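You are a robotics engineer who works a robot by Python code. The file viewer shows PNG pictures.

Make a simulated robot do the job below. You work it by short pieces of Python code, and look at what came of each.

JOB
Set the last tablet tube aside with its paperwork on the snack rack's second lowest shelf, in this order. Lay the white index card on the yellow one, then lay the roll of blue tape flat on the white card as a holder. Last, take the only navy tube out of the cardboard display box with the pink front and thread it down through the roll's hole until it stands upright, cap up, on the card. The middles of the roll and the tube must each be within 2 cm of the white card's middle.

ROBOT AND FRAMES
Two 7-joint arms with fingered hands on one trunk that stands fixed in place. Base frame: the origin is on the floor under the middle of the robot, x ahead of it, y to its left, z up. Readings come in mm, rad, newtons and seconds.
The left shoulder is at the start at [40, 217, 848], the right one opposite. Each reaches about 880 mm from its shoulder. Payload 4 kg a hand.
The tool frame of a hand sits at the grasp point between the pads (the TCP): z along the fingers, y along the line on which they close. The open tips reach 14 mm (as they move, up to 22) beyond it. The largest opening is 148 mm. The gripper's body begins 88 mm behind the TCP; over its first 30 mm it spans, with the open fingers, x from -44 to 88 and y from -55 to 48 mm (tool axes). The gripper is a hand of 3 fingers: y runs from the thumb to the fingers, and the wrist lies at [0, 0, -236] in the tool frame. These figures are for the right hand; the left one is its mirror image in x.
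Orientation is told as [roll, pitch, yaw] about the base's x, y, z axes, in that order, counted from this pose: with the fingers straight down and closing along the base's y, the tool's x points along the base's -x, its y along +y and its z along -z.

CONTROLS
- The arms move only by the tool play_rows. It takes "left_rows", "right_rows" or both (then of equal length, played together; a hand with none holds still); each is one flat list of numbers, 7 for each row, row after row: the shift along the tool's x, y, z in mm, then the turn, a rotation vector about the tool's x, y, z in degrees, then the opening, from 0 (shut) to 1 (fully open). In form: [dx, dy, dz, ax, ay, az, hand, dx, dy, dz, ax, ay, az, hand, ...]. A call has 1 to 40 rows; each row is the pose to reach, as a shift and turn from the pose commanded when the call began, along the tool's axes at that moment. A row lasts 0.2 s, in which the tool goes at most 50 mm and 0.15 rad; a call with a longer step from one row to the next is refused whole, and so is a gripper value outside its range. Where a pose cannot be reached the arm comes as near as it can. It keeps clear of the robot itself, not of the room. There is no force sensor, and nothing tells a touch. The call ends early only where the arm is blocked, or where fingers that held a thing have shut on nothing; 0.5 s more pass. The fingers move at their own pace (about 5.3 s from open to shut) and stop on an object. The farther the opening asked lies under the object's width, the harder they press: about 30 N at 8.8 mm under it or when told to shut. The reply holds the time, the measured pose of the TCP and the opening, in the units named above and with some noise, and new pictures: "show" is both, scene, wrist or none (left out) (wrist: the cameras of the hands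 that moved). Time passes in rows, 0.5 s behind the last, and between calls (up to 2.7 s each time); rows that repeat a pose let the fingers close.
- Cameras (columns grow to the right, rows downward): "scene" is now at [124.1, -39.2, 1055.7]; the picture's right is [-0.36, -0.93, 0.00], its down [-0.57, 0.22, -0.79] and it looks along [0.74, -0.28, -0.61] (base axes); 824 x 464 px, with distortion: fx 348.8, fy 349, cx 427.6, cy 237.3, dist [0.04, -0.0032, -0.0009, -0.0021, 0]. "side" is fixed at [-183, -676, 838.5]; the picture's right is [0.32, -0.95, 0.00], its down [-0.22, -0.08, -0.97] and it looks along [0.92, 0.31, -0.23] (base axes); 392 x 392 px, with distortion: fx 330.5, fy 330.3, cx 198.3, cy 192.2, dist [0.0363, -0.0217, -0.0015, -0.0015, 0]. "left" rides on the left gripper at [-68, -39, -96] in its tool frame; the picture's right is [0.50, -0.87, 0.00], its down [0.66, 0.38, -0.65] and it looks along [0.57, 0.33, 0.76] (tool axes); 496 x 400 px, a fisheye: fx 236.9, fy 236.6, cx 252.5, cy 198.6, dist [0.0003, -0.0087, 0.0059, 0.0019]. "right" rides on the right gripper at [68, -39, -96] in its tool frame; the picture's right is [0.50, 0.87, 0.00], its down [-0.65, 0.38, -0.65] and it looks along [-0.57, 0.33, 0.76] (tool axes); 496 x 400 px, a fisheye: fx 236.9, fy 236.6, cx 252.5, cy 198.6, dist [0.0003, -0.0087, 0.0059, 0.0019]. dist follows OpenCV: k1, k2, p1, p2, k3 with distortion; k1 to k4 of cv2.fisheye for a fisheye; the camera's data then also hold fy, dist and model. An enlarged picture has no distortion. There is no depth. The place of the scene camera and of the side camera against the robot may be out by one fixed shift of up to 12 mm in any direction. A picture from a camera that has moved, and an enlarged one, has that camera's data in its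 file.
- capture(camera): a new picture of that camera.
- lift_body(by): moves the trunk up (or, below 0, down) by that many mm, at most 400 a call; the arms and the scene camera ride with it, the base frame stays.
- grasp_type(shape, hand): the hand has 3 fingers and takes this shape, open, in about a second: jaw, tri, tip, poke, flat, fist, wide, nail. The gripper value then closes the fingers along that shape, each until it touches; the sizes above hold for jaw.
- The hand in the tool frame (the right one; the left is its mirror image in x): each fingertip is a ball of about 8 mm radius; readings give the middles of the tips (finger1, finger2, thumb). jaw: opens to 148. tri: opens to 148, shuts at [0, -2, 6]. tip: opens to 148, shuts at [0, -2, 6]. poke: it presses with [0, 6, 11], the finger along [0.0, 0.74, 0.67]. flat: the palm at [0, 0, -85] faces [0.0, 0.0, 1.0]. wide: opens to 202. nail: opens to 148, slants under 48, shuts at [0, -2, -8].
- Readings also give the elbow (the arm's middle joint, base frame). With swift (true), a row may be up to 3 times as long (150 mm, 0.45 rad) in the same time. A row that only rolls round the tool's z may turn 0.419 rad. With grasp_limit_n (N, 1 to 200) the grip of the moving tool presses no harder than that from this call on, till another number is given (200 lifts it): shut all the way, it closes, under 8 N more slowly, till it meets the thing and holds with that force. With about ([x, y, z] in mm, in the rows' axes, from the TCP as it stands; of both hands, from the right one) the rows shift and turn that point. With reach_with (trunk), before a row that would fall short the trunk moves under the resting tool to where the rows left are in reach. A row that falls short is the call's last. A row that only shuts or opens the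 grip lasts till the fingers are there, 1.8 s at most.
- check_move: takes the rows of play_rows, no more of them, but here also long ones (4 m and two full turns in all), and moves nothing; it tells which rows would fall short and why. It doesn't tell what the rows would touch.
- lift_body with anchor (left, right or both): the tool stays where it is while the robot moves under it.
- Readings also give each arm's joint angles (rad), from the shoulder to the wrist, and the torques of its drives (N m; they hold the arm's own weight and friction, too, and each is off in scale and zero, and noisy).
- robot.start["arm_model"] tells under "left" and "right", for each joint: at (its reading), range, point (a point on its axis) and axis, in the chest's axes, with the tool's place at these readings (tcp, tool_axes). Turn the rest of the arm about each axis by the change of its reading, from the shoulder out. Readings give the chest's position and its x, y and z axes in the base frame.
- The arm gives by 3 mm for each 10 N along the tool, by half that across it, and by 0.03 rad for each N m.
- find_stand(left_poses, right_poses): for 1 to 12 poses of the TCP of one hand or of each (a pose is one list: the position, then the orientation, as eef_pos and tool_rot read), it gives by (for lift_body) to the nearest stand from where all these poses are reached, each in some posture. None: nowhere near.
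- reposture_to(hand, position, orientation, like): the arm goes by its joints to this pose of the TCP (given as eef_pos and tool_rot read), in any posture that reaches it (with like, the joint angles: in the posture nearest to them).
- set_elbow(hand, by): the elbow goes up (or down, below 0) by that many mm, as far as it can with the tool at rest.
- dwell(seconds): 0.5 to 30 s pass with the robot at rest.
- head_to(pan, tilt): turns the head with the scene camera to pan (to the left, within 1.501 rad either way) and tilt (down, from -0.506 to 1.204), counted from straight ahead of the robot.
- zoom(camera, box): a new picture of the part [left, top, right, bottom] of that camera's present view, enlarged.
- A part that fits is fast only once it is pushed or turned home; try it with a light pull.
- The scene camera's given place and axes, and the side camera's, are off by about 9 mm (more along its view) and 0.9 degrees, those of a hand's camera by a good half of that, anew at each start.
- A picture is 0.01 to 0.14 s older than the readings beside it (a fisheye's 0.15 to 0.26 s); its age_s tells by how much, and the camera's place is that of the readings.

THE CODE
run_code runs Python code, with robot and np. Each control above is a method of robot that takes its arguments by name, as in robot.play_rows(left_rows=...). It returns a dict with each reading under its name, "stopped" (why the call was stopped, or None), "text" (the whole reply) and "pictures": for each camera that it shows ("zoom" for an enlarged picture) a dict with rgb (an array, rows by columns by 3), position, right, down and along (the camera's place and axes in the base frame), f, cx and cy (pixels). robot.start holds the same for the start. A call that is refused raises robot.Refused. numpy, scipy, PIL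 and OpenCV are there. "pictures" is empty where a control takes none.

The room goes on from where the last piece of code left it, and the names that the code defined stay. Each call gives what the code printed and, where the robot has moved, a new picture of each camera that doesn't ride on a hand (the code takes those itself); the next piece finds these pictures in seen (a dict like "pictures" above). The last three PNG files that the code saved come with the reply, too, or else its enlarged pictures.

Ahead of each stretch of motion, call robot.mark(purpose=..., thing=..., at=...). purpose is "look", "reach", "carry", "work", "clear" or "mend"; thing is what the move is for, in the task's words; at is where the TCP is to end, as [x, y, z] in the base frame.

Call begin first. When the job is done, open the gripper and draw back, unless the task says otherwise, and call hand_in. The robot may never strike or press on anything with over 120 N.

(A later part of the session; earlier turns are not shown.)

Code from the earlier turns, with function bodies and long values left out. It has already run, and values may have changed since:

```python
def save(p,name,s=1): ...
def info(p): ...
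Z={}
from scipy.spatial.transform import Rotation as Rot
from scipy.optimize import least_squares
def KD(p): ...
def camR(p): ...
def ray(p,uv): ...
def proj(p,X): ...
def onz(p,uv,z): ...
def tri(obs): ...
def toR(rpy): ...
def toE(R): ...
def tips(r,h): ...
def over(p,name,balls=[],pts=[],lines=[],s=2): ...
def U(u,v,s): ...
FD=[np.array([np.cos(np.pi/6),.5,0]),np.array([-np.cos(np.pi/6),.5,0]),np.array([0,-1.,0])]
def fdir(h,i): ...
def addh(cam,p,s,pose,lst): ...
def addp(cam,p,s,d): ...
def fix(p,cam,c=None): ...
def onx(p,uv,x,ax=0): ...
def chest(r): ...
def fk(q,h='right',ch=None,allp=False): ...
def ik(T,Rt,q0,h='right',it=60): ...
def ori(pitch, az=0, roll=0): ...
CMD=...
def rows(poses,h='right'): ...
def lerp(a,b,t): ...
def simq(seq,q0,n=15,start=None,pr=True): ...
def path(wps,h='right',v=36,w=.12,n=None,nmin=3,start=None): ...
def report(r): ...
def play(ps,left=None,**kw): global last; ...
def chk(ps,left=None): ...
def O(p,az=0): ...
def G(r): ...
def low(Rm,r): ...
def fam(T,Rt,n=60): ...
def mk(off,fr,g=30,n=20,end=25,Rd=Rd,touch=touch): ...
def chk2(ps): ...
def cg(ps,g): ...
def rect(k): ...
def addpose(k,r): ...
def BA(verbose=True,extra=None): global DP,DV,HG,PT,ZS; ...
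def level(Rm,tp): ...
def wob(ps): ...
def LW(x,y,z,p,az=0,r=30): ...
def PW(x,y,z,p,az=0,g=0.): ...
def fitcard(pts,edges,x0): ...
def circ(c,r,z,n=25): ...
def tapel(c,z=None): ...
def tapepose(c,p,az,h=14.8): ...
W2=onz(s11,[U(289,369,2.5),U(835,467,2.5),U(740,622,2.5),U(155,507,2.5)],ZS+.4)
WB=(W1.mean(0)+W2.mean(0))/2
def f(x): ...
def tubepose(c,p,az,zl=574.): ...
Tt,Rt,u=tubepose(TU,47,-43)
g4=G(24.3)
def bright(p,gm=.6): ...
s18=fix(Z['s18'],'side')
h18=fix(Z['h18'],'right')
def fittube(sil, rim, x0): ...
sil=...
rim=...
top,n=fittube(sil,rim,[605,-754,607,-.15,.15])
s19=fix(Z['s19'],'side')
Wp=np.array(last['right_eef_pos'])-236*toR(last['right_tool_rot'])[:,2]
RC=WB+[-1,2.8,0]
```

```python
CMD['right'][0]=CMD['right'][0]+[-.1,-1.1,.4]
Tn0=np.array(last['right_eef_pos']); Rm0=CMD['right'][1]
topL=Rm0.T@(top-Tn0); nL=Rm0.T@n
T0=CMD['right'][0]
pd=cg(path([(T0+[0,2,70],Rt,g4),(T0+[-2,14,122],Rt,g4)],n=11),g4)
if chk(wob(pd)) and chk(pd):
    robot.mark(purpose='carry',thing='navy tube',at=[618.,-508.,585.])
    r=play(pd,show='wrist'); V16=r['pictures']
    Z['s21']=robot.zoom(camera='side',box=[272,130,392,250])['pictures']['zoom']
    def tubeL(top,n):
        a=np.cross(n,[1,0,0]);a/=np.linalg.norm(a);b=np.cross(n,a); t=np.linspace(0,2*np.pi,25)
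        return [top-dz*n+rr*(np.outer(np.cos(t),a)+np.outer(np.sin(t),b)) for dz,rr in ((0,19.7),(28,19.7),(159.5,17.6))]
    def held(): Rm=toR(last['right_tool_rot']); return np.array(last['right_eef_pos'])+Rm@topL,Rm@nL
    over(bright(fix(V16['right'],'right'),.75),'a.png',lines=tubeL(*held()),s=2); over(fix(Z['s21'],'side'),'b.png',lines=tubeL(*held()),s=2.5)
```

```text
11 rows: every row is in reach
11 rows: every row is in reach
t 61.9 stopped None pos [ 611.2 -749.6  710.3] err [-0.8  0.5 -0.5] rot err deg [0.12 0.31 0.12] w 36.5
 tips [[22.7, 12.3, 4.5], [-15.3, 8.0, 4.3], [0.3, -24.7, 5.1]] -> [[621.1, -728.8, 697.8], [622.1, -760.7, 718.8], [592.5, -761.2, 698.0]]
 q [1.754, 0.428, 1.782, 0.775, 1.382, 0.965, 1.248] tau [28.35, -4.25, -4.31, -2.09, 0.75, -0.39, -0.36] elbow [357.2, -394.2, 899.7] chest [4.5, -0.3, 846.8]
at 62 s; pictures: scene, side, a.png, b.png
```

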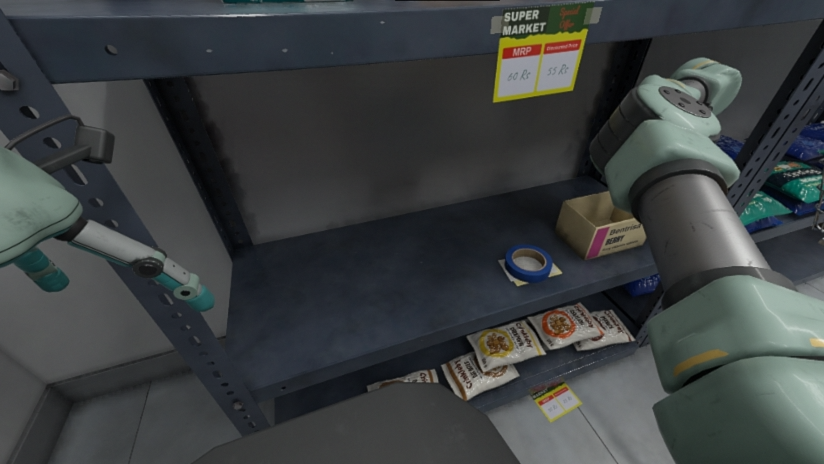

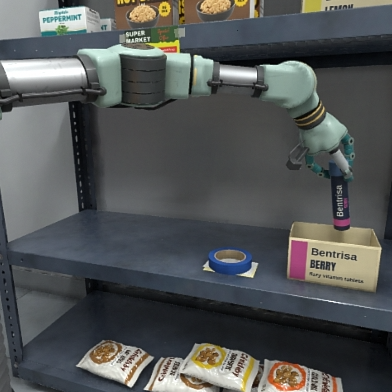

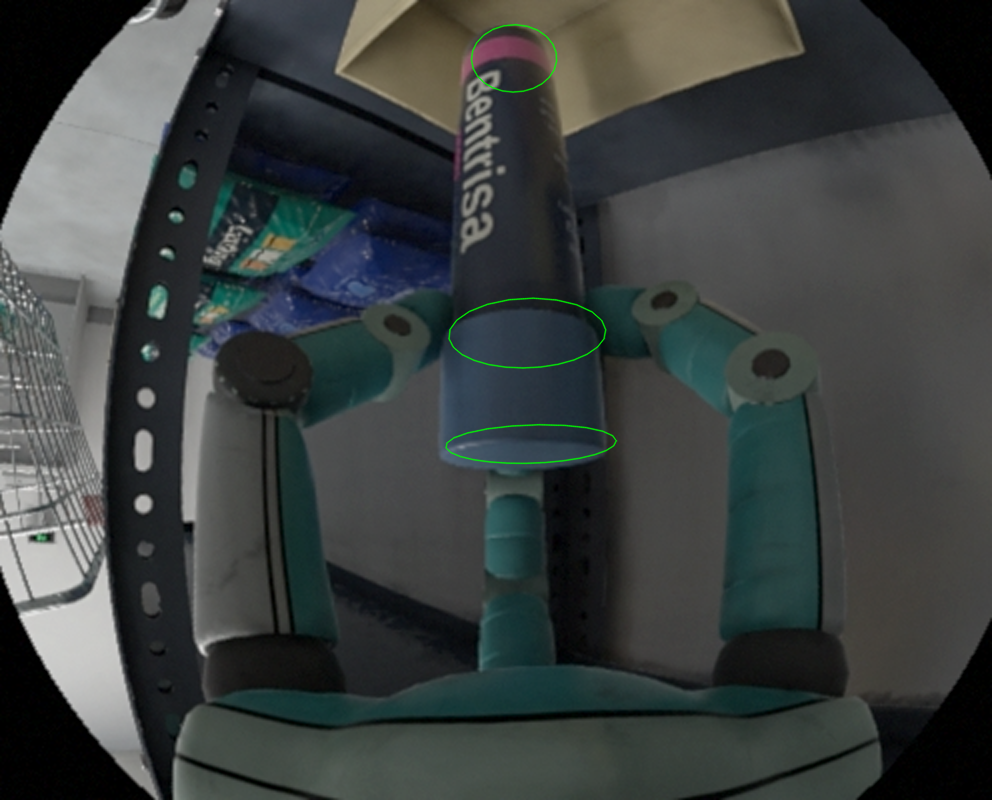

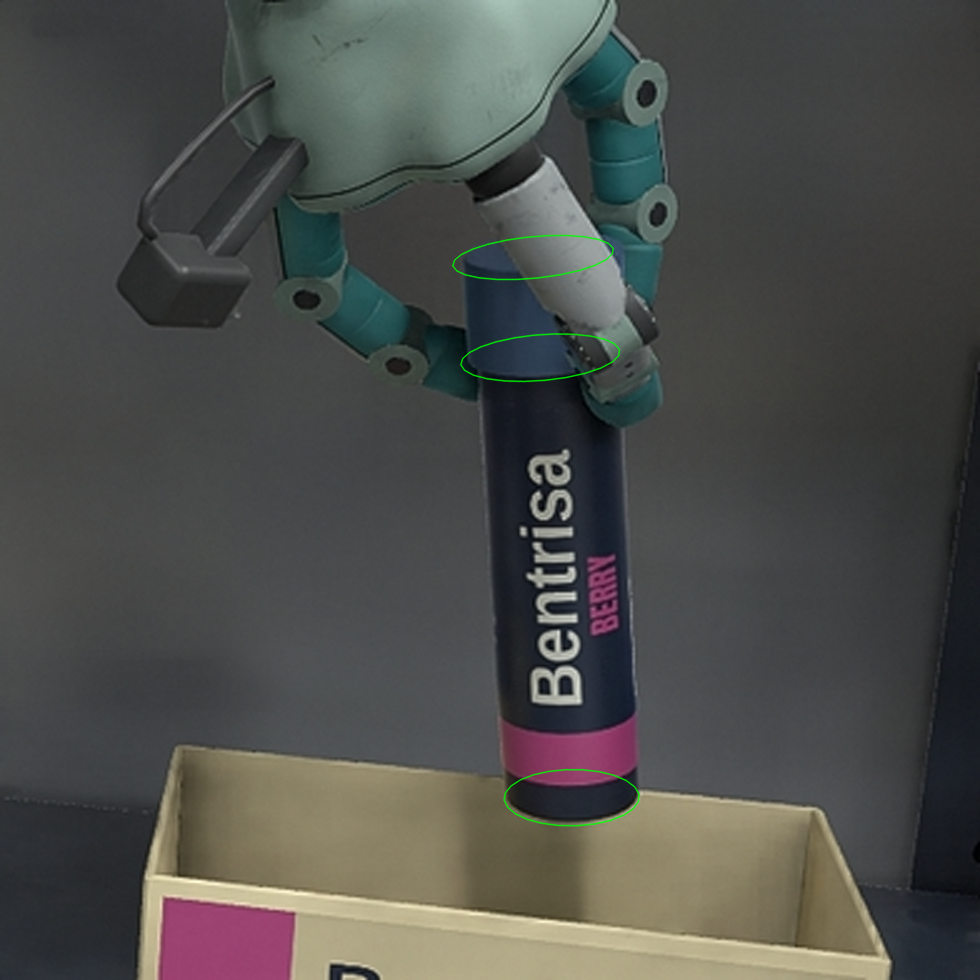

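```python
botL=topL-159.5*nL
def BW(x,y,z,p,az): Rm=O(p,az); return (np.array([x,y,z],float)-Rm@botL,Rm,g4)
tgt=(WB+RC)/2
pe=cg(path([BW(617,-690,577,47,-39),BW(613,-603,572,49,-33),BW(612,-528,530,55,-27),BW(tgt[0],tgt[1],490,58.5,-25)],v=20,w=.07,n=19),g4)
q=np.array(last['right_joint angles']); mt=[];ms=[]
for p,Rm,_ in pe:
    q,e=ik(p,Rm,q); P=fk(q,allp=True)[2]; seg=np.linspace(P[3],P[5],20)
    mt.append(np.linalg.norm(seg-np.clip(seg,[508,-412,903],[512,-288,1000]),axis=1).min()); ms.append(np.linalg.norm(seg-np.clip(seg,[510,-950,960],[900,150,1007]),axis=1).min())
print(min(mt),min(ms))
if min(mt)>70 and min(ms)>70 and chk(wob(pe)) and chk(pe):
    r=play(pe,show='wrist'); V17=r['pictures']
    Z['s22']=robot.zoom(camera='side',box=[175,165,295,285])['pictures']['zoom']
    Z['c22']=robot.zoom(camera='scene',box=[440,180,640,292])['pictures']['zoom']
    over(bright(fix(V17['right'],'right'),.75),'a.png',lines=tubeL(*held()),s=2); over(fix(Z['s22'],'side'),'b.png',lines=tubeL(*held()),s=2.5); over(fix(Z['c22'],'scene'),'c.png',lines=tubeL(*held()),s=1.5)
```

```text
42.99367850456611 78.46339815893765
at 62 s; pictures: none, as the robot has not moved
```

```python
def clear_(pe,pr=False):
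    q=np.array(last['right_joint angles']); mt=[];ms=[];mb=[]
    for p,Rm,_ in pe:
        q,e=ik(p,Rm,q); P=fk(q,allp=True)[2]; seg=np.linspace(P[3],P[5],20)
        mt.append(np.linalg.norm(seg-np.clip(seg,[508,-412,903],[512,-288,1000]),axis=1).min()); ms.append(np.linalg.norm(seg-np.clip(seg,[510,-950,960],[900,150,1007]),axis=1).min())
        b=tubeL(p+Rm@topL,Rm@nL)[2]; mb.append(np.linalg.norm(b-np.clip(b,[577,-840,440],[703,-648,553]),axis=1).min())
        if pr: print((p+Rm@botL).round(),P[3].round(),P[5].round(),round(mt[-1]),round(ms[-1]),round(mb[-1]))
    print('tag',min(mt),'shelf',min(ms),'box',min(mb)); return min(mt),min(ms),min(mb)
clear_(pe,True)
pe=cg(path([BW(617,-690,576,47,-34),BW(613,-612,571,48,-24),BW(612,-570,520,53,-17),BW(612,-535,497,56.5,-13),BW(tgt[0],tgt[1],490,58.5,-12)],v=20,w=.07,n=21),g4)
clear_(pe,True); chk(wob(pe))
```

```text
[ 623. -761.  575.] [ 357. -395.  896.] [ 494. -638.  883.] 124 78 18
[ 623. -754.  575.] [ 361. -387.  900.] [ 492. -633.  883.] 118 79 19
[ 621. -744.  576.] [ 366. -374.  907.] [ 490. -623.  884.] 110 79 19
[ 620. -729.  577.] [ 372. -358.  916.] [ 486. -610.  884.] 102 79 20
[ 618. -710.  577.] [ 377. -339.  926.] [ 483. -594.  885.] 93 80 20
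[ 617. -690.  577.] [ 381. -321.  935.] [ 480. -577.  885.] 86 80 20
[ 617. -670.  577.] [ 383. -304.  942.] [ 477. -561.  885.] 80 81 20
[ 616. -649.  576.] [ 385. -288.  949.] [ 475. -544.  886.] 75 81 20
[ 615. -628.  574.] [ 386. -273.  955.] [ 474. -529.  886.] 70 81 22
[ 613. -608.  572.] [ 386. -259.  959.] [ 473. -514.  886.] 66 80 31
[ 612. -588.  569.] [ 387. -246.  962.] [ 476. -500.  885.] 60 79 46
[ 611. -568.  559.] [ 388. -236.  960.] [ 480. -487.  881.] 53 80 63
[ 612. -548.  547.] [ 390. -228.  956.] [ 486. -476.  873.] 46 82 82
[ 612. -532.  534.] [ 392. -223.  950.] [ 492. -468.  863.] 43 85 99
[ 612. -520.  520.] [ 394. -220.  944.] [ 498. -462.  853.] 45 89 110
[ 612. -512.  508.] [ 395. -218.  936.] [ 503. -459.  842.] 49 93 118
[ 612. -508.  498.] [ 397. -218.  930.] [ 507. -456.  834.] 53 97 123
[ 612. -505.  492.] [ 398. -218.  926.] [ 509. -456.  829.] 55 99 125
[ 612. -504.  490.] [ 398. -218.  925.] [ 510. -455.  828.] 56 100 126
tag 42.99367850456611 shelf 78.46339815893765 box 18.231130985357936
[ 623. -761.  575.] [ 356. -396.  895.] [ 494. -639.  883.] 125 79 18
[ 623. -756.  575.] [ 359. -390.  899.] [ 492. -635.  883.] 121 79 18
[ 622. -747.  575.] [ 363. -380.  906.] [ 488. -629.  883.] 115 79 19
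[ 621. -735.  576.] [ 367. -368.  914.] [ 484. -620.  884.] 109 81 19
[ 619. -719.  576.] [ 371. -355.  925.] [ 479. -609.  884.] 104 82 19
[ 618. -701.  576.] [ 374. -341.  935.] [ 473. -597.  884.] 99 84 19
[ 617. -682.  576.] [ 376. -328.  945.] [ 468. -584.  884.] 96 86 19
[ 616. -663.  575.] [ 377. -315.  954.] [ 463. -571.  884.] 94 88 19
[ 615. -643.  574.] [ 377. -304.  962.] [ 459. -559.  883.] 91 91 19
[ 614. -624.  573.] [ 377. -294.  968.] [ 456. -548.  882.] 90 92 21
[ 613. -609.  570.] [ 378. -287.  972.] [ 456. -539.  882.] 87 92 28
[ 612. -597.  559.] [ 379. -284.  969.] [ 460. -534.  875.] 84 94 34
[ 612. -586.  541.] [ 382. -284.  960.] [ 465. -532.  861.] 79 98 45
[ 612. -574.  524.] [ 385. -284.  952.] [ 472. -528.  848.] 75 101 56
[ 612. -560.  512.] [ 388. -280.  946.] [ 479. -521.  840.] 70 102 70
[ 612. -545.  502.] [ 390. -273.  941.] [ 487. -512.  833.] 66 102 85
[ 612. -531.  496.] [ 392. -266.  938.] [ 492. -503.  830.] 62 102 99
[ 612. -520.  492.] [ 393. -258.  937.] [ 497. -493.  828.] 60 100 111
[ 612. -511.  491.] [ 394. -252.  937.] [ 499. -486.  828.] 59 100 119
[ 612. -506.  490.] [ 394. -247.  937.] [ 501. -481.  828.] 58 99 124
[ 612. -504.  490.] [ 394. -246.  937.] [ 502. -479.  828.] 57 99 126
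tag 57.42723715928662 shelf 78.5224051276706 box 18.16868007068001
21 rows: every row is in reach
at 62 s; pictures: scene, side
```

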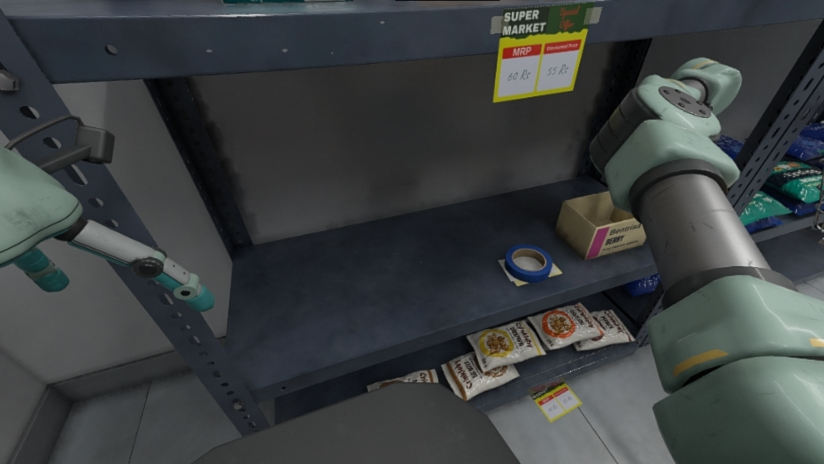

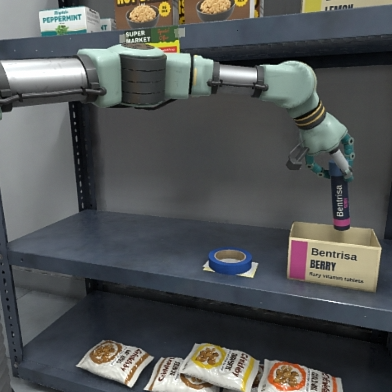

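```python
def clear_(pe,pr=False):
    q=np.array(last['right_joint angles']); mt=[];ms=[];mb=[]
    for p,Rm,_ in pe:
        q,e=ik(p,Rm,q); P=fk(q,allp=True)[2]; seg=np.r_[np.linspace(P[3],P[4],8),np.linspace(P[4],P[5],20)]
        mt.append(np.linalg.norm(seg-np.clip(seg,[508,-412,903],[512,-288,1000]),axis=1).min()); ms.append(np.linalg.norm(seg-np.clip(seg,[510,-950,960],[900,150,1007]),axis=1).min())
        b=tubeL(p+Rm@topL,Rm@nL)[2]; mb.append(np.linalg.norm(b-np.clip(b,[577,-840,440],[703,-648,553]),axis=1).min())
        if pr: print((p+Rm@botL).round(),P[3].round(),P[5].round(),round(mt[-1]),round(ms[-1]),round(mb[-1]))
    print('tag',min(mt),'shelf',min(ms),'box',min(mb)); return min(mt),min(ms),min(mb)
pe=cg(path([BW(617,-690,576,47,-32),BW(613,-612,571,47.5,-19),BW(612,-562,522,50,-9),BW(612,-528,497,52,-4),BW(tgt[0],tgt[1],487,53,-2)],v=20,w=.07,n=21),g4)
fin=cg(path([BW(tgt[0],tgt[1],448.5,58.5,-2)],n=8,start=pe[-1]),g4)
c=clear_(pe+fin,True)
if c[0]>68 and c[1]>70 and c[2]>15 and chk(wob(pe+fin)):
    r=play(pe,show='wrist'); V17=r['pictures']
    Z['s22']=robot.zoom(camera='side',box=[175,165,295,285])['pictures']['zoom']
    Z['c22']=robot.zoom(camera='scene',box=[440,180,640,292])['pictures']['zoom']
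    over(bright(fix(V17['right'],'right'),.75),'a.png',lines=tubeL(*held()),s=2); over(fix(Z['s22'],'side'),'b.png',lines=tubeL(*held()),s=2.5); over(fix(Z['c22'],'scene'),'c.png',lines=tubeL(*held()),s=1.5)
```

```text
[ 623. -761.  575.] [ 356. -396.  895.] [ 494. -639.  883.] 105 79 18
[ 623. -756.  575.] [ 359. -390.  900.] [ 491. -636.  883.] 102 79 18
[ 622. -747.  575.] [ 363. -381.  906.] [ 488. -630.  884.] 97 79 19
[ 621. -735.  576.] [ 366. -370.  915.] [ 483. -622.  884.] 92 80 19
[ 619. -719.  576.] [ 370. -357.  926.] [ 477. -612.  884.] 89 82 19
[ 618. -701.  576.] [ 372. -345.  937.] [ 470. -601.  884.] 87 83 19
[ 617. -682.  576.] [ 373. -334.  947.] [ 465. -590.  884.] 85 84 19
[ 615. -663.  575.] [ 373. -324.  957.] [ 459. -579.  884.] 85 85 19
[ 614. -644.  574.] [ 373. -315.  966.] [ 453. -569.  883.] 86 87 18
[ 614. -625.  573.] [ 372. -307.  973.] [ 450. -560.  882.] 87 88 21
[ 613. -609.  570.] [ 372. -302.  978.] [ 448. -552.  880.] 86 89 28
[ 612. -595.  561.] [ 373. -299.  978.] [ 448. -547.  873.] 85 91 37
[ 612. -582.  546.] [ 375. -299.  973.] [ 449. -543.  860.] 83 93 48
[ 612. -570.  530.] [ 377. -298.  966.] [ 451. -539.  846.] 80 93 61
[ 612. -556.  517.] [ 380. -295.  961.] [ 454. -532.  835.] 77 93 74
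[ 612. -542.  506.] [ 382. -290.  957.] [ 458. -525.  826.] 73 92 89
[ 612. -529.  498.] [ 384. -284.  954.] [ 462. -517.  820.] 71 92 101
[ 612. -518.  492.] [ 386. -278.  953.] [ 464. -509.  816.] 70 91 112
[ 612. -511.  489.] [ 387. -274.  952.] [ 466. -503.  814.] 69 91 120
[ 612. -506.  488.] [ 387. -270.  952.] [ 467. -499.  813.] 68 90 125
[ 612. -504.  487.] [ 387. -269.  952.] [ 467. -498.  812.] 68 90 126
[ 612. -504.  485.] [ 388. -269.  950.] [ 468. -498.  811.] 68 90 126
[ 612. -504.  480.] [ 389. -270.  946.] [ 472. -498.  808.] 67 91 126
[ 612. -504.  474.] [ 391. -270.  940.] [ 478. -498.  804.] 65 92 126
[ 612. -504.  468.] [ 392. -271.  934.] [ 483. -498.  799.] 64 93 126
[ 612. -504.  461.] [ 393. -272.  928.] [ 488. -499.  795.] 64 95 126
[ 612. -504.  455.] [ 395. -273.  921.] [ 494. -499.  791.] 63 98 126
[ 612. -504.  450.] [ 396. -273.  917.] [ 498. -499.  787.] 63 100 126
[ 612. -504.  448.] [ 396. -274.  915.] [ 499. -499.  786.] 63 101 126
tag 63.3291178635825 shelf 78.51934676743538 box 18.1685733793355
at 62 s; pictures: none, as the robot has not moved
```

```python
P=fk(np.array(last['right_joint angles']),allp=True)[2]; print(P[3:6])
Z['c23']=robot.zoom(camera='scene',box=[540,40,800,190])['pictures']['zoom']
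Z['s23']=robot.zoom(camera='side',box=[100,0,330,180])['pictures']['zoom']
Bs=[(P[4],40),(P[4],60),((P[4]+P[5])/2,40)]
over(fix(Z['c23'],'scene'),'a.png',Bs,s=1.5); over(fix(Z['s23'],'side'),'b.png',Bs,s=2.5);
```

```text
[[ 356.014 -395.875  898.871]
 [ 416.902 -467.168  901.474]
 [ 489.968 -640.724  886.796]]
at 62 s; pictures: a.png, b.png
```

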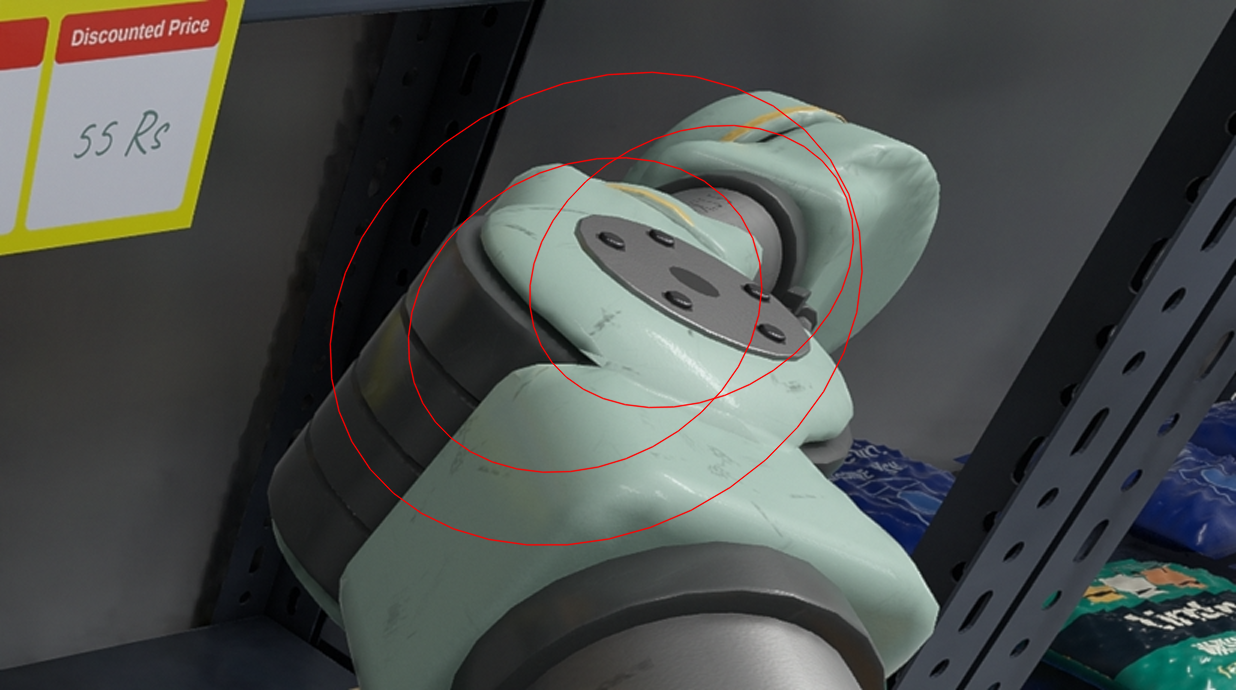

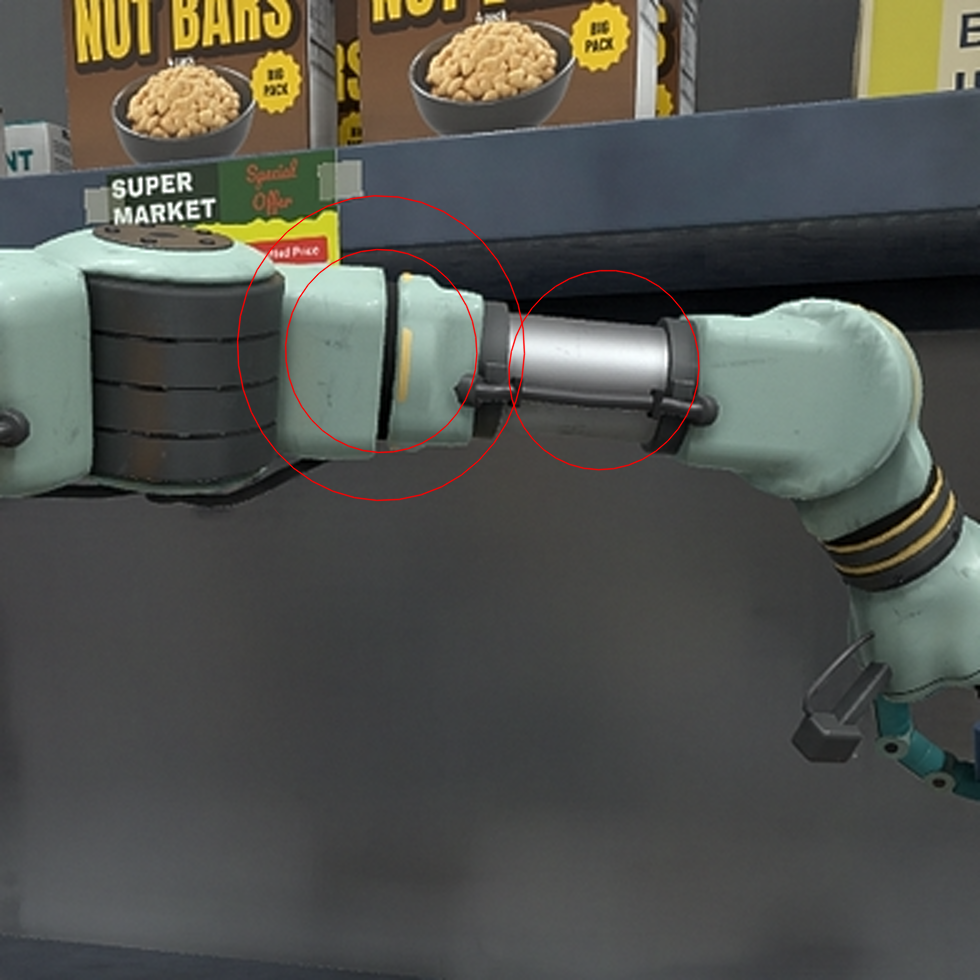

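```python
if chk(wob(pe+fin)):
    r=play(pe,show='wrist'); V17=r['pictures']
    Z['s22']=robot.zoom(camera='side',box=[175,165,295,285])['pictures']['zoom']
    Z['c22']=robot.zoom(camera='scene',box=[440,180,640,292])['pictures']['zoom']
    over(bright(fix(V17['right'],'right'),.75),'a.png',lines=tubeL(*held()),s=2); over(bright(fix(Z['s22'],'side'),.75),'b.png',lines=tubeL(*held()),s=2.5); over(bright(fix(Z['c22'],'scene'),.75),'c.png',lines=tubeL(*held()),s=1.5)
```

```text
29 rows: every row is in reach
t 67.2 stopped None pos [ 608.6 -503.8  623.3] err [-0.2 -1.  -0.7] rot err deg [ 0.19 -0.2   0.05] w 36.5
 tips [[22.7, 12.3, 4.5], [-15.3, 8.0, 4.3], [0.3, -24.7, 5.1]] -> [[601.3, -481.5, 611.6], [624.9, -505.1, 630.3], [600.9, -524.8, 611.5]]
 q [1.937, 0.087, 2.206, 1.534, 1.59, 1.122, 0.003] tau [27.65, -4.14, -4.69, -3.53, 0.99, 0.2, -0.37] elbow [384.8, -273.1, 959.1] chest [4.4, 0.1, 846.0]
at 67 s; pictures: scene, side, a.png, b.png, c.png
```

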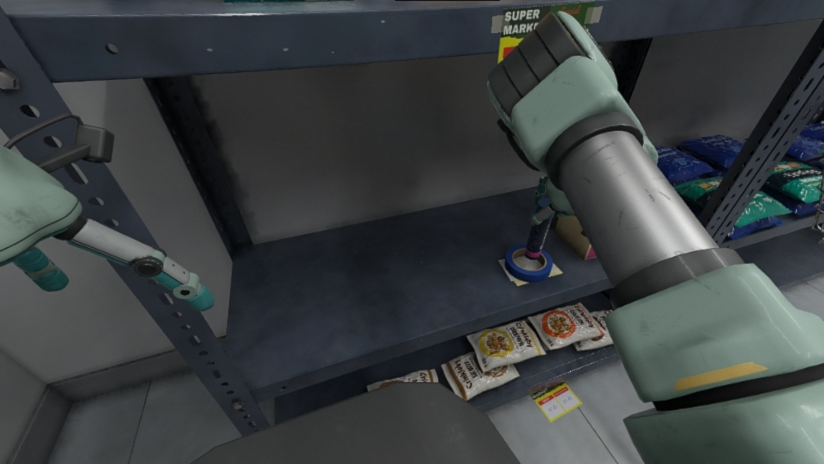

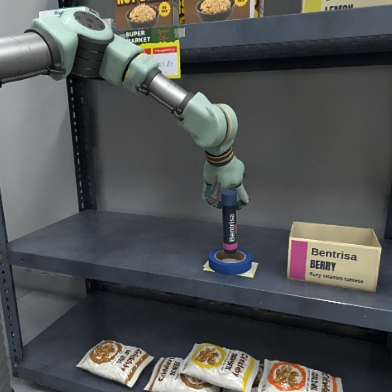

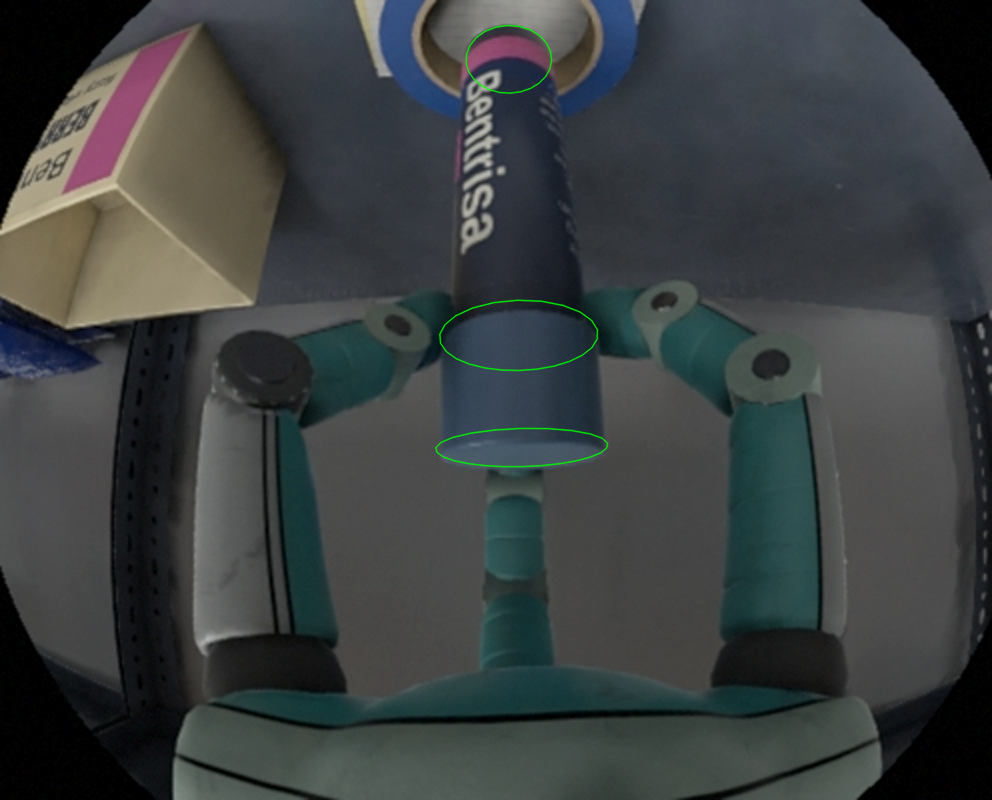

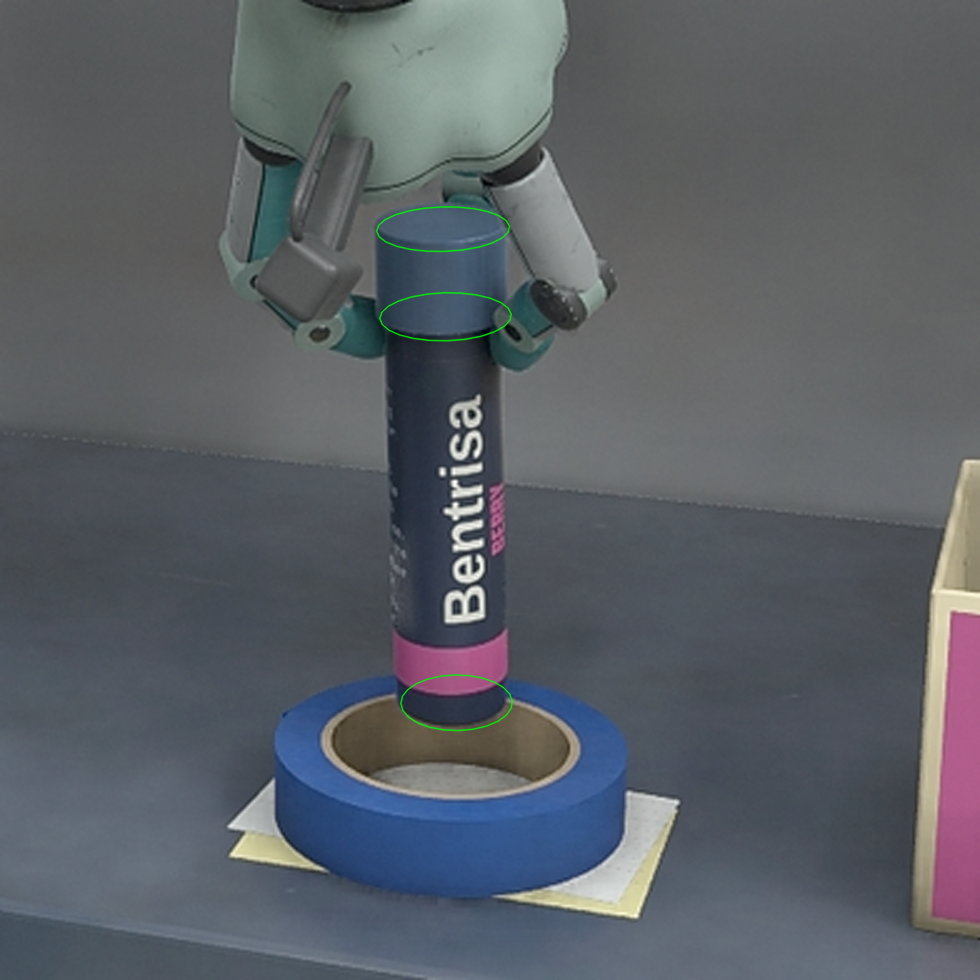

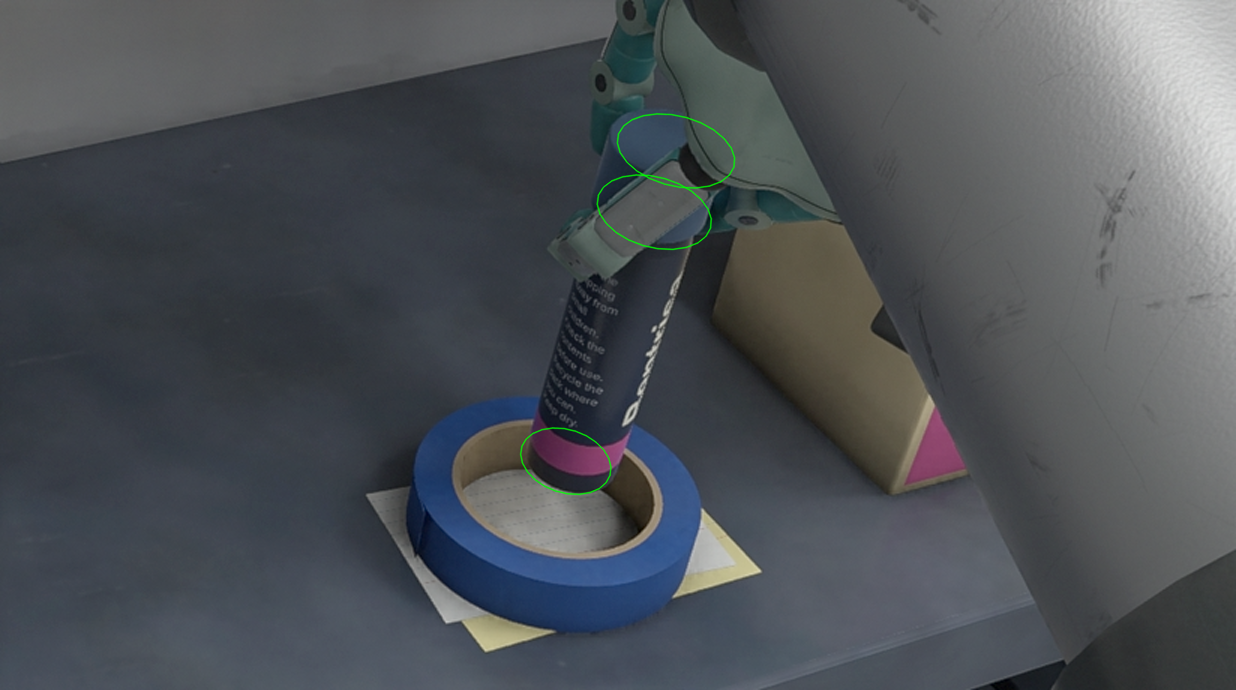

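```python
s22=fix(Z['s22'],'side'); c22=fix(Z['c22'],'scene'); v17=fix(V17['right'],'right')
sil=[(s22,U(a,b,2.5),k) for a,b,k in [(375,235,1),(508,232,1),(386,380,0),(504,400,0),(394,650,0),(508,650,0)]]+[(c22,U(a,b,1.5),k) for a,b,k in [(573,285,0),(532,425,0),(688,255,0),(630,435,0),(603,160,1)]]
rim=[(s22,U(452,725,2.5),159,0),(s22,U(440,246,2.5),0,1),(s22,U(440,335,2.5),27.5,1),(c22,U(578,493,1.5),159,0),(c22,U(655,110,1.5),0,1),(v17,U(511,27,2),159,0),(v17,U(522,470,2),0,1),(v17,U(520,308,2),27.5,1)]
top,n=fittube(sil,rim,[597,-503,645,-.08,0]); bot=top-159*n; print(bot)
ax=np.cross(n,[0,0,1]); dR=Rot.from_rotvec(ax/np.linalg.norm(ax)*np.arccos(n[2])).as_matrix()
Tn=np.r_[tgt[:2],ZS+.8]+dR@(CMD['right'][0]-bot); Rn_=dR@CMD['right'][1]; print(Tn,np.degrees(np.arcsin(-Rn_[2,2])))
pf=cg(path([(Tn+[0,0,12],Rn_,g4),(Tn,Rn_,g4)],v=8,w=.05,n=11),g4); clear_(pf); chk(wob(pf))
```

```text
top [ 595.042 -501.107  645.935] n [-0.096  0.022  0.995] tilt 5.683223721294157 R [17.519 19.9  ] [-0.4  0.1  0.3  0.2  1.  -0.3  0.1 -0.6 -0.5  1.4  0.4  0.5  0.3  0.5  0.1  0.2  1.2  0.1  0.2  0.   0.4]
[ 610.38  -504.666  487.716]
[ 623.156 -505.499  584.071] 58.56135524101625
tag 57.978838719856455 shelf 88.0941783149529 box 126.12014504535432
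11 rows: every row is in reach
at 67 s; pictures: scene, side
```

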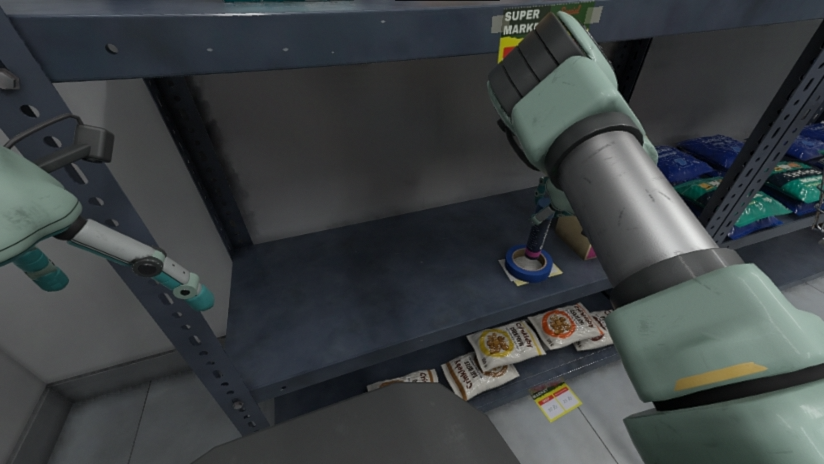

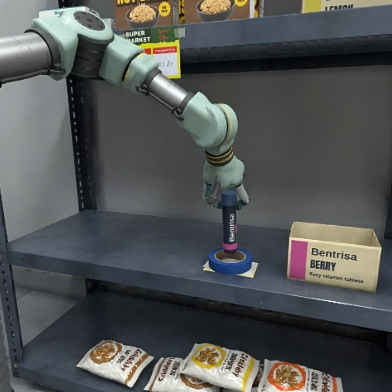

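```python
Tn2=Tn+[0,0,-.5]
mid=lerp(CMD['right'],(Tn2,Rn_,g4),.92); 
pf=cg(path([(np.r_[mid[0][:2],Tn2[2]+6],mid[1],g4),(Tn2,Rn_,g4)],v=8,w=.05,n=11),g4); clear_(pf)
robot.mark(purpose='carry',thing='navy tube',at=[float(v) for v in Tn2])
r=play(pf,show='wrist'); V18=r['pictures']
Z['s24']=robot.zoom(camera='side',box=[175,165,295,285])['pictures']['zoom']
Z['c24']=robot.zoom(camera='scene',box=[440,180,640,292])['pictures']['zoom']
TL=tubeL(np.r_[tgt[:2],ZS+.6+159],np.array([0,0,1.]))
over(bright(fix(V18['right'],'right'),.75),'a.png',lines=TL,s=2); over(bright(fix(Z['s24'],'side'),.75),'b.png',lines=TL,s=2.5); over(bright(fix(Z['c24'],'scene'),.75),'c.png',lines=TL,s=1.5);
```

```text
tag 62.07095393673985 shelf 89.62934523223575 box 126.11281914630536
t 69.7 stopped None pos [ 621.9 -507.8  582.5] err [-1.3 -2.3 -1.1] rot err deg [-0.11 -0.15 -0.03] w 36.5
 tips [[22.7, 12.3, 4.5], [-15.3, 8.0, 4.3], [0.3, -24.7, 5.1]] -> [[613.6, -485.3, 572.0], [638.8, -509.2, 587.9], [613.1, -528.5, 571.2]]
 q [1.827, 0.117, 2.204, 1.349, 1.485, 1.098, 0.204] tau [28.93, -3.82, -4.63, -3.11, 1.02, 0.08, -0.33] elbow [393.2, -284.4, 920.7] chest [4.3, -1.2, 847.4]
at 70 s; pictures: scene, side, a.png, b.png, c.png
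```

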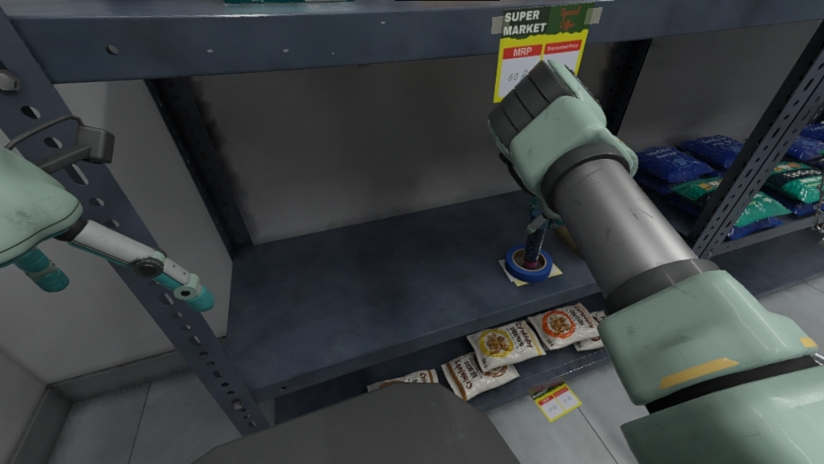

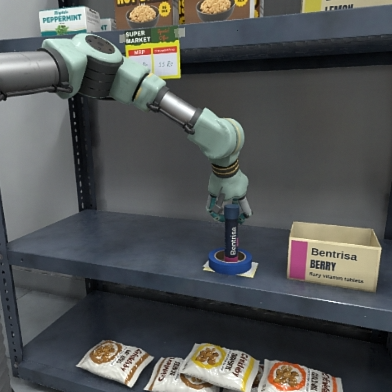

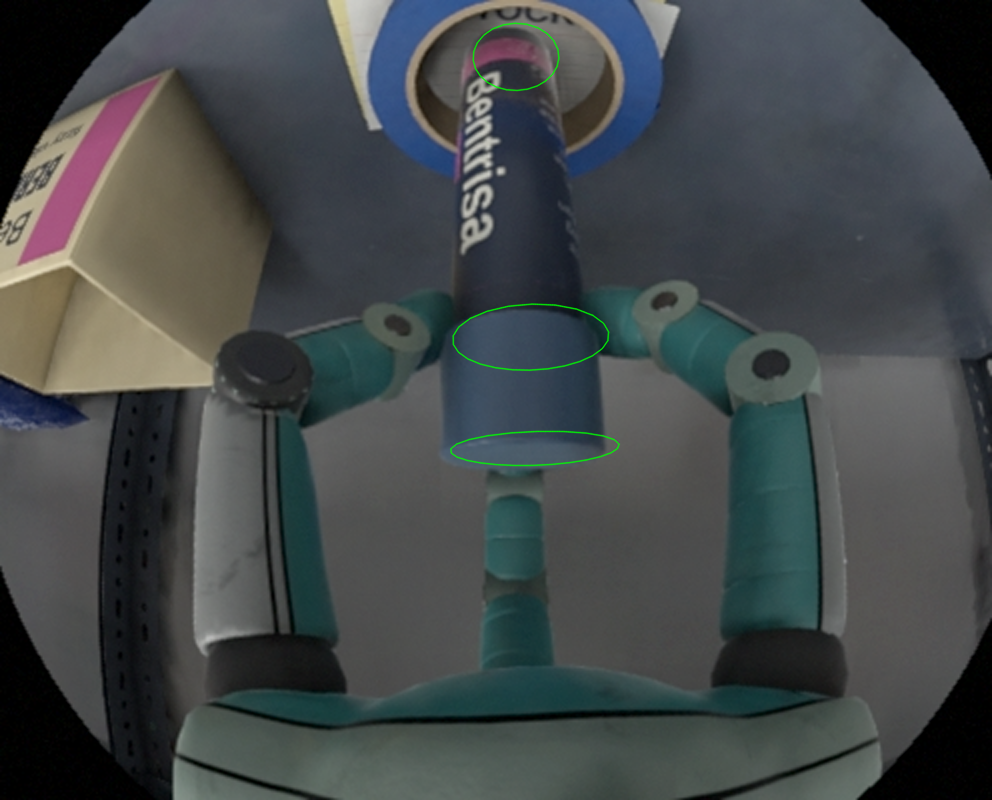

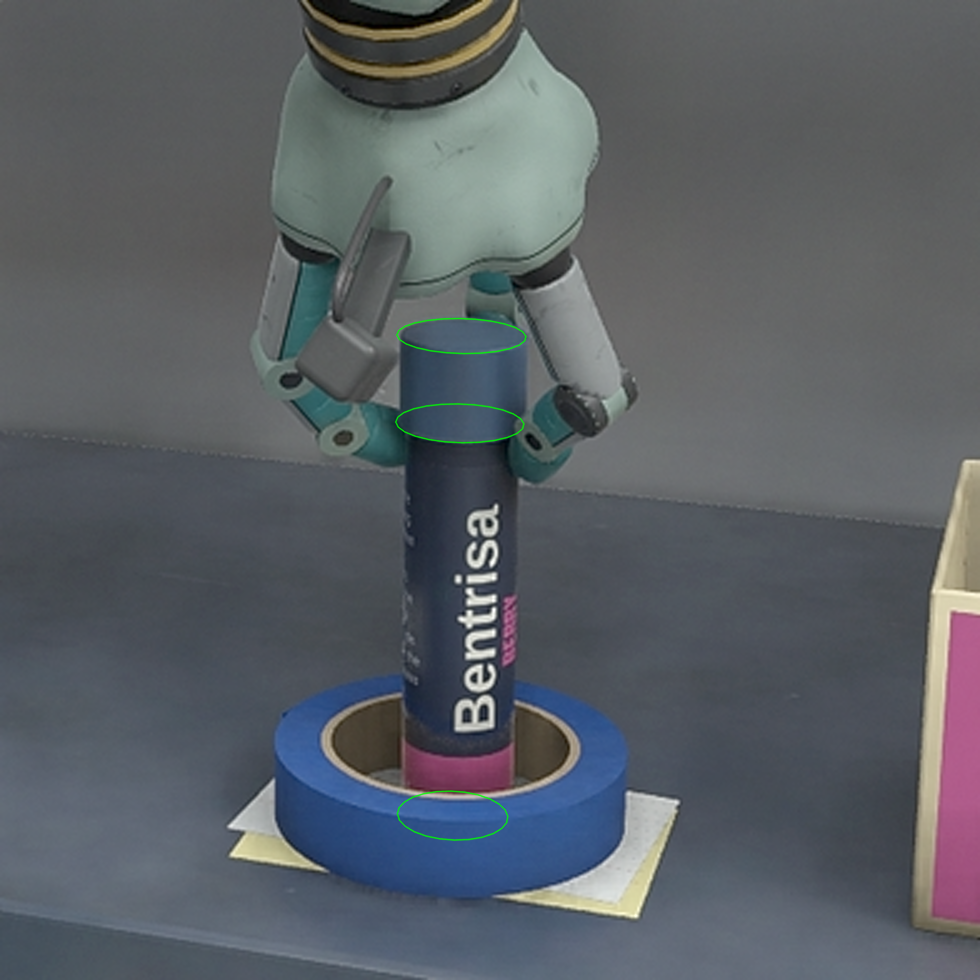

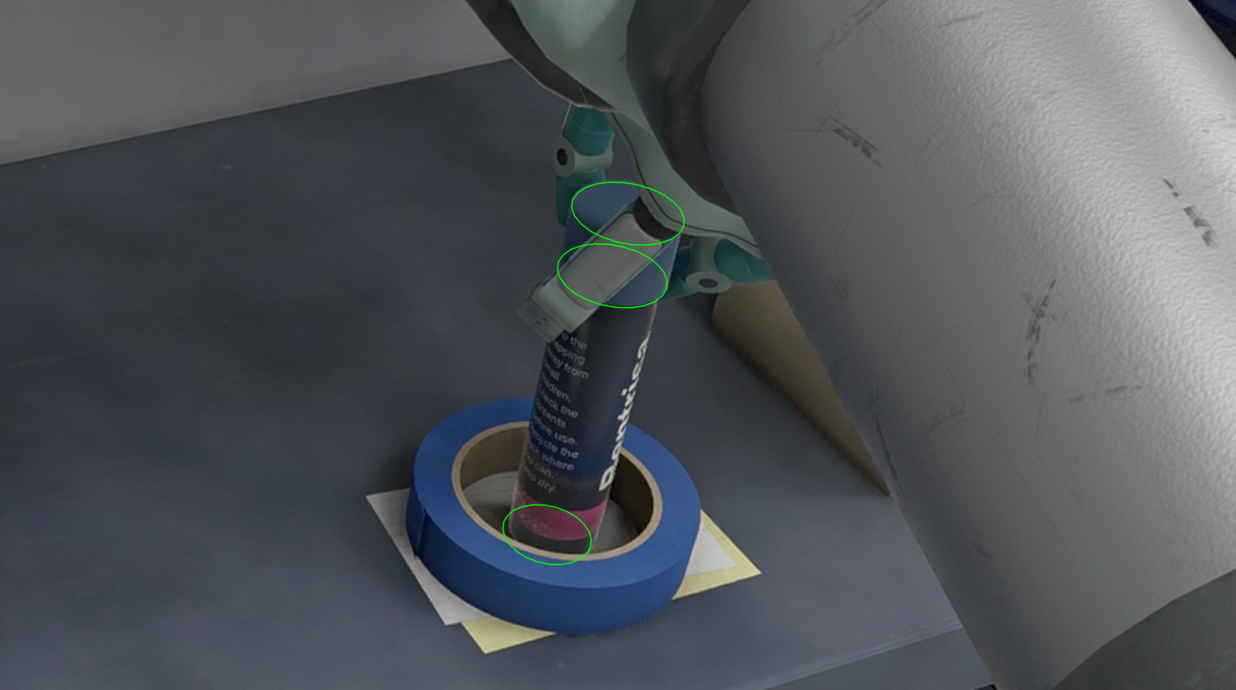

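```python
Z['h25']=robot.zoom(camera='right',box=[215,0,300,60])['pictures']['zoom']; save(bright(Z['h25'],.7),'a.png',2)
T0,Rr,_=CMD['right']; g5=G(46)
pg=[(T0,Rr,g5)]+cg(path([(T0+[-7,0,28],O(52,-2),g5),(T0+[-38,0,48],O(46,-2),g5),(T0+[-160,0,55],O(44,-2),g5)],v=18,w=.06,n=15),g5)
tt=np.r_[tgt[:2],607]
print([round(min(np.hypot(max(np.linalg.norm(t[:2]-tt[:2])-19.9,0),max(t[2]-607,0))-9.3 for t in (p+np.array([46*d+[0,0,6] for d in FD])@Rm.T))) for p,Rm,_ in pg])
clear_(pg); chk(wob(pg)); chk(pg)
```

```text
[10, 10, 10, 10, 11, 15, 25, 37, 47, 51, 59, 71, 83, 93, 99, 101]
tag 63.58685521373046 shelf 94.00773422162463 box 122.75621494209605
16 rows: every row is in reach
16 rows: every row is in reach
at 70 s; pictures: scene, side, a.png
```

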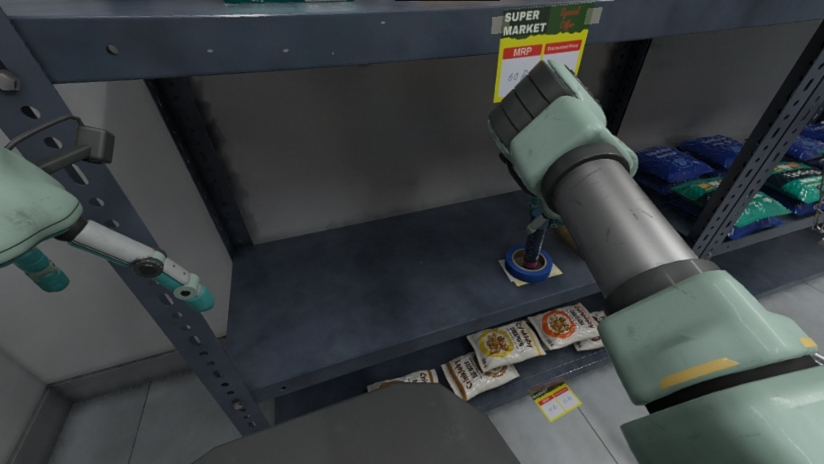

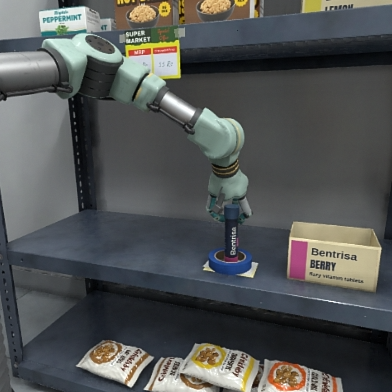

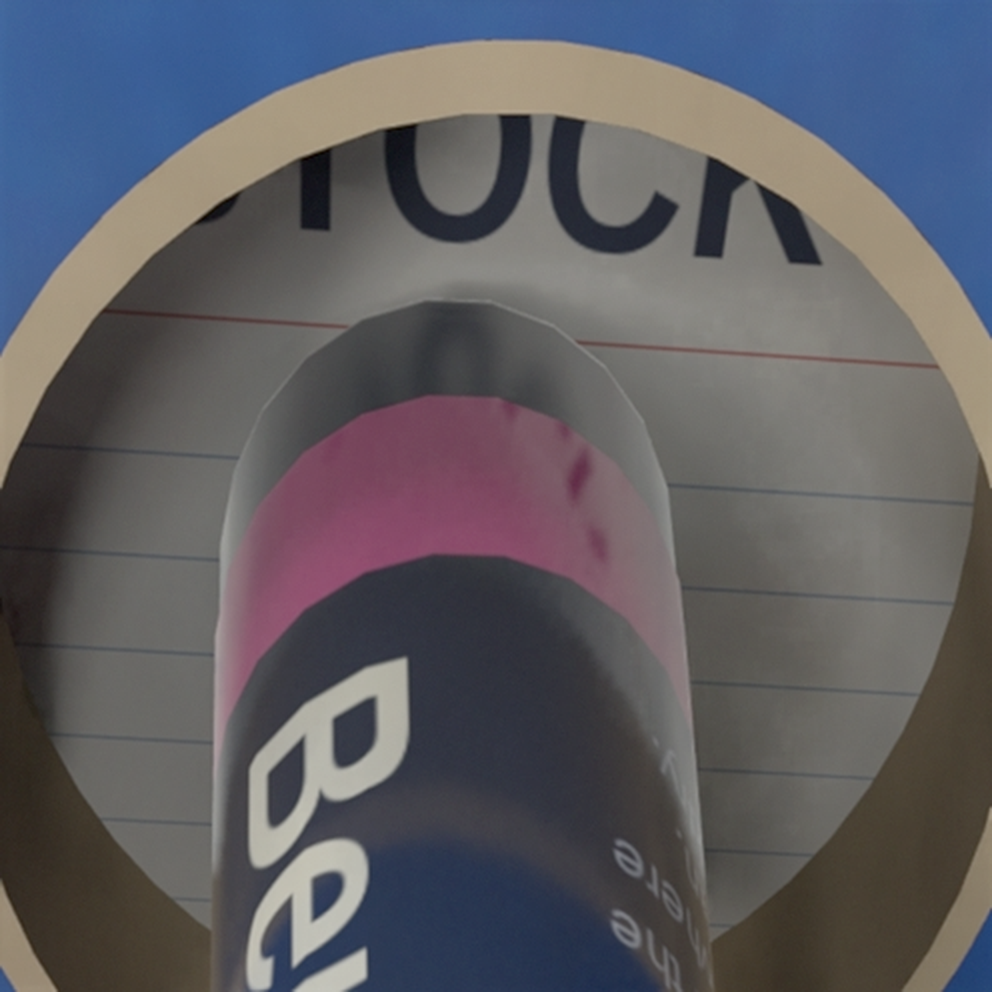

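```python
robot.mark(purpose='clear',thing='navy tube',at=[float(v) for v in pg[-1][0]])
r=play(pg[:1],show='wrist'); V19=r['pictures']
Z['c26']=robot.zoom(camera='scene',box=[440,180,640,292])['pictures']['zoom']
over(bright(fix(V19['right'],'right'),.75),'a.png',lines=TL,s=2); over(bright(fix(Z['c26'],'scene'),.75),'c.png',lines=TL,s=1.5);
```

```text
t 71.0 stopped None pos [ 621.9 -507.4  582.4] err [-1.3 -1.9 -1.2] rot err deg [-0.11 -0.15 -0.03] w 75.5
 tips [[39.5, 21.8, 5.9], [-38.9, 21.4, 5.8], [0.2, -46.0, 6.3]] -> [[606.6, -467.9, 565.8], [662.7, -510.1, 600.7], [604.0, -546.2, 564.2]]
 q [1.827, 0.115, 2.204, 1.349, 1.485, 1.098, 0.204] tau [27.94, -3.21, -4.7, -2.46, 0.69, 0.09, -0.31] elbow [393.2, -284.4, 920.7] chest [4.1, -1.0, 847.4]
at 71 s; pictures: scene, side, a.png, c.png
```

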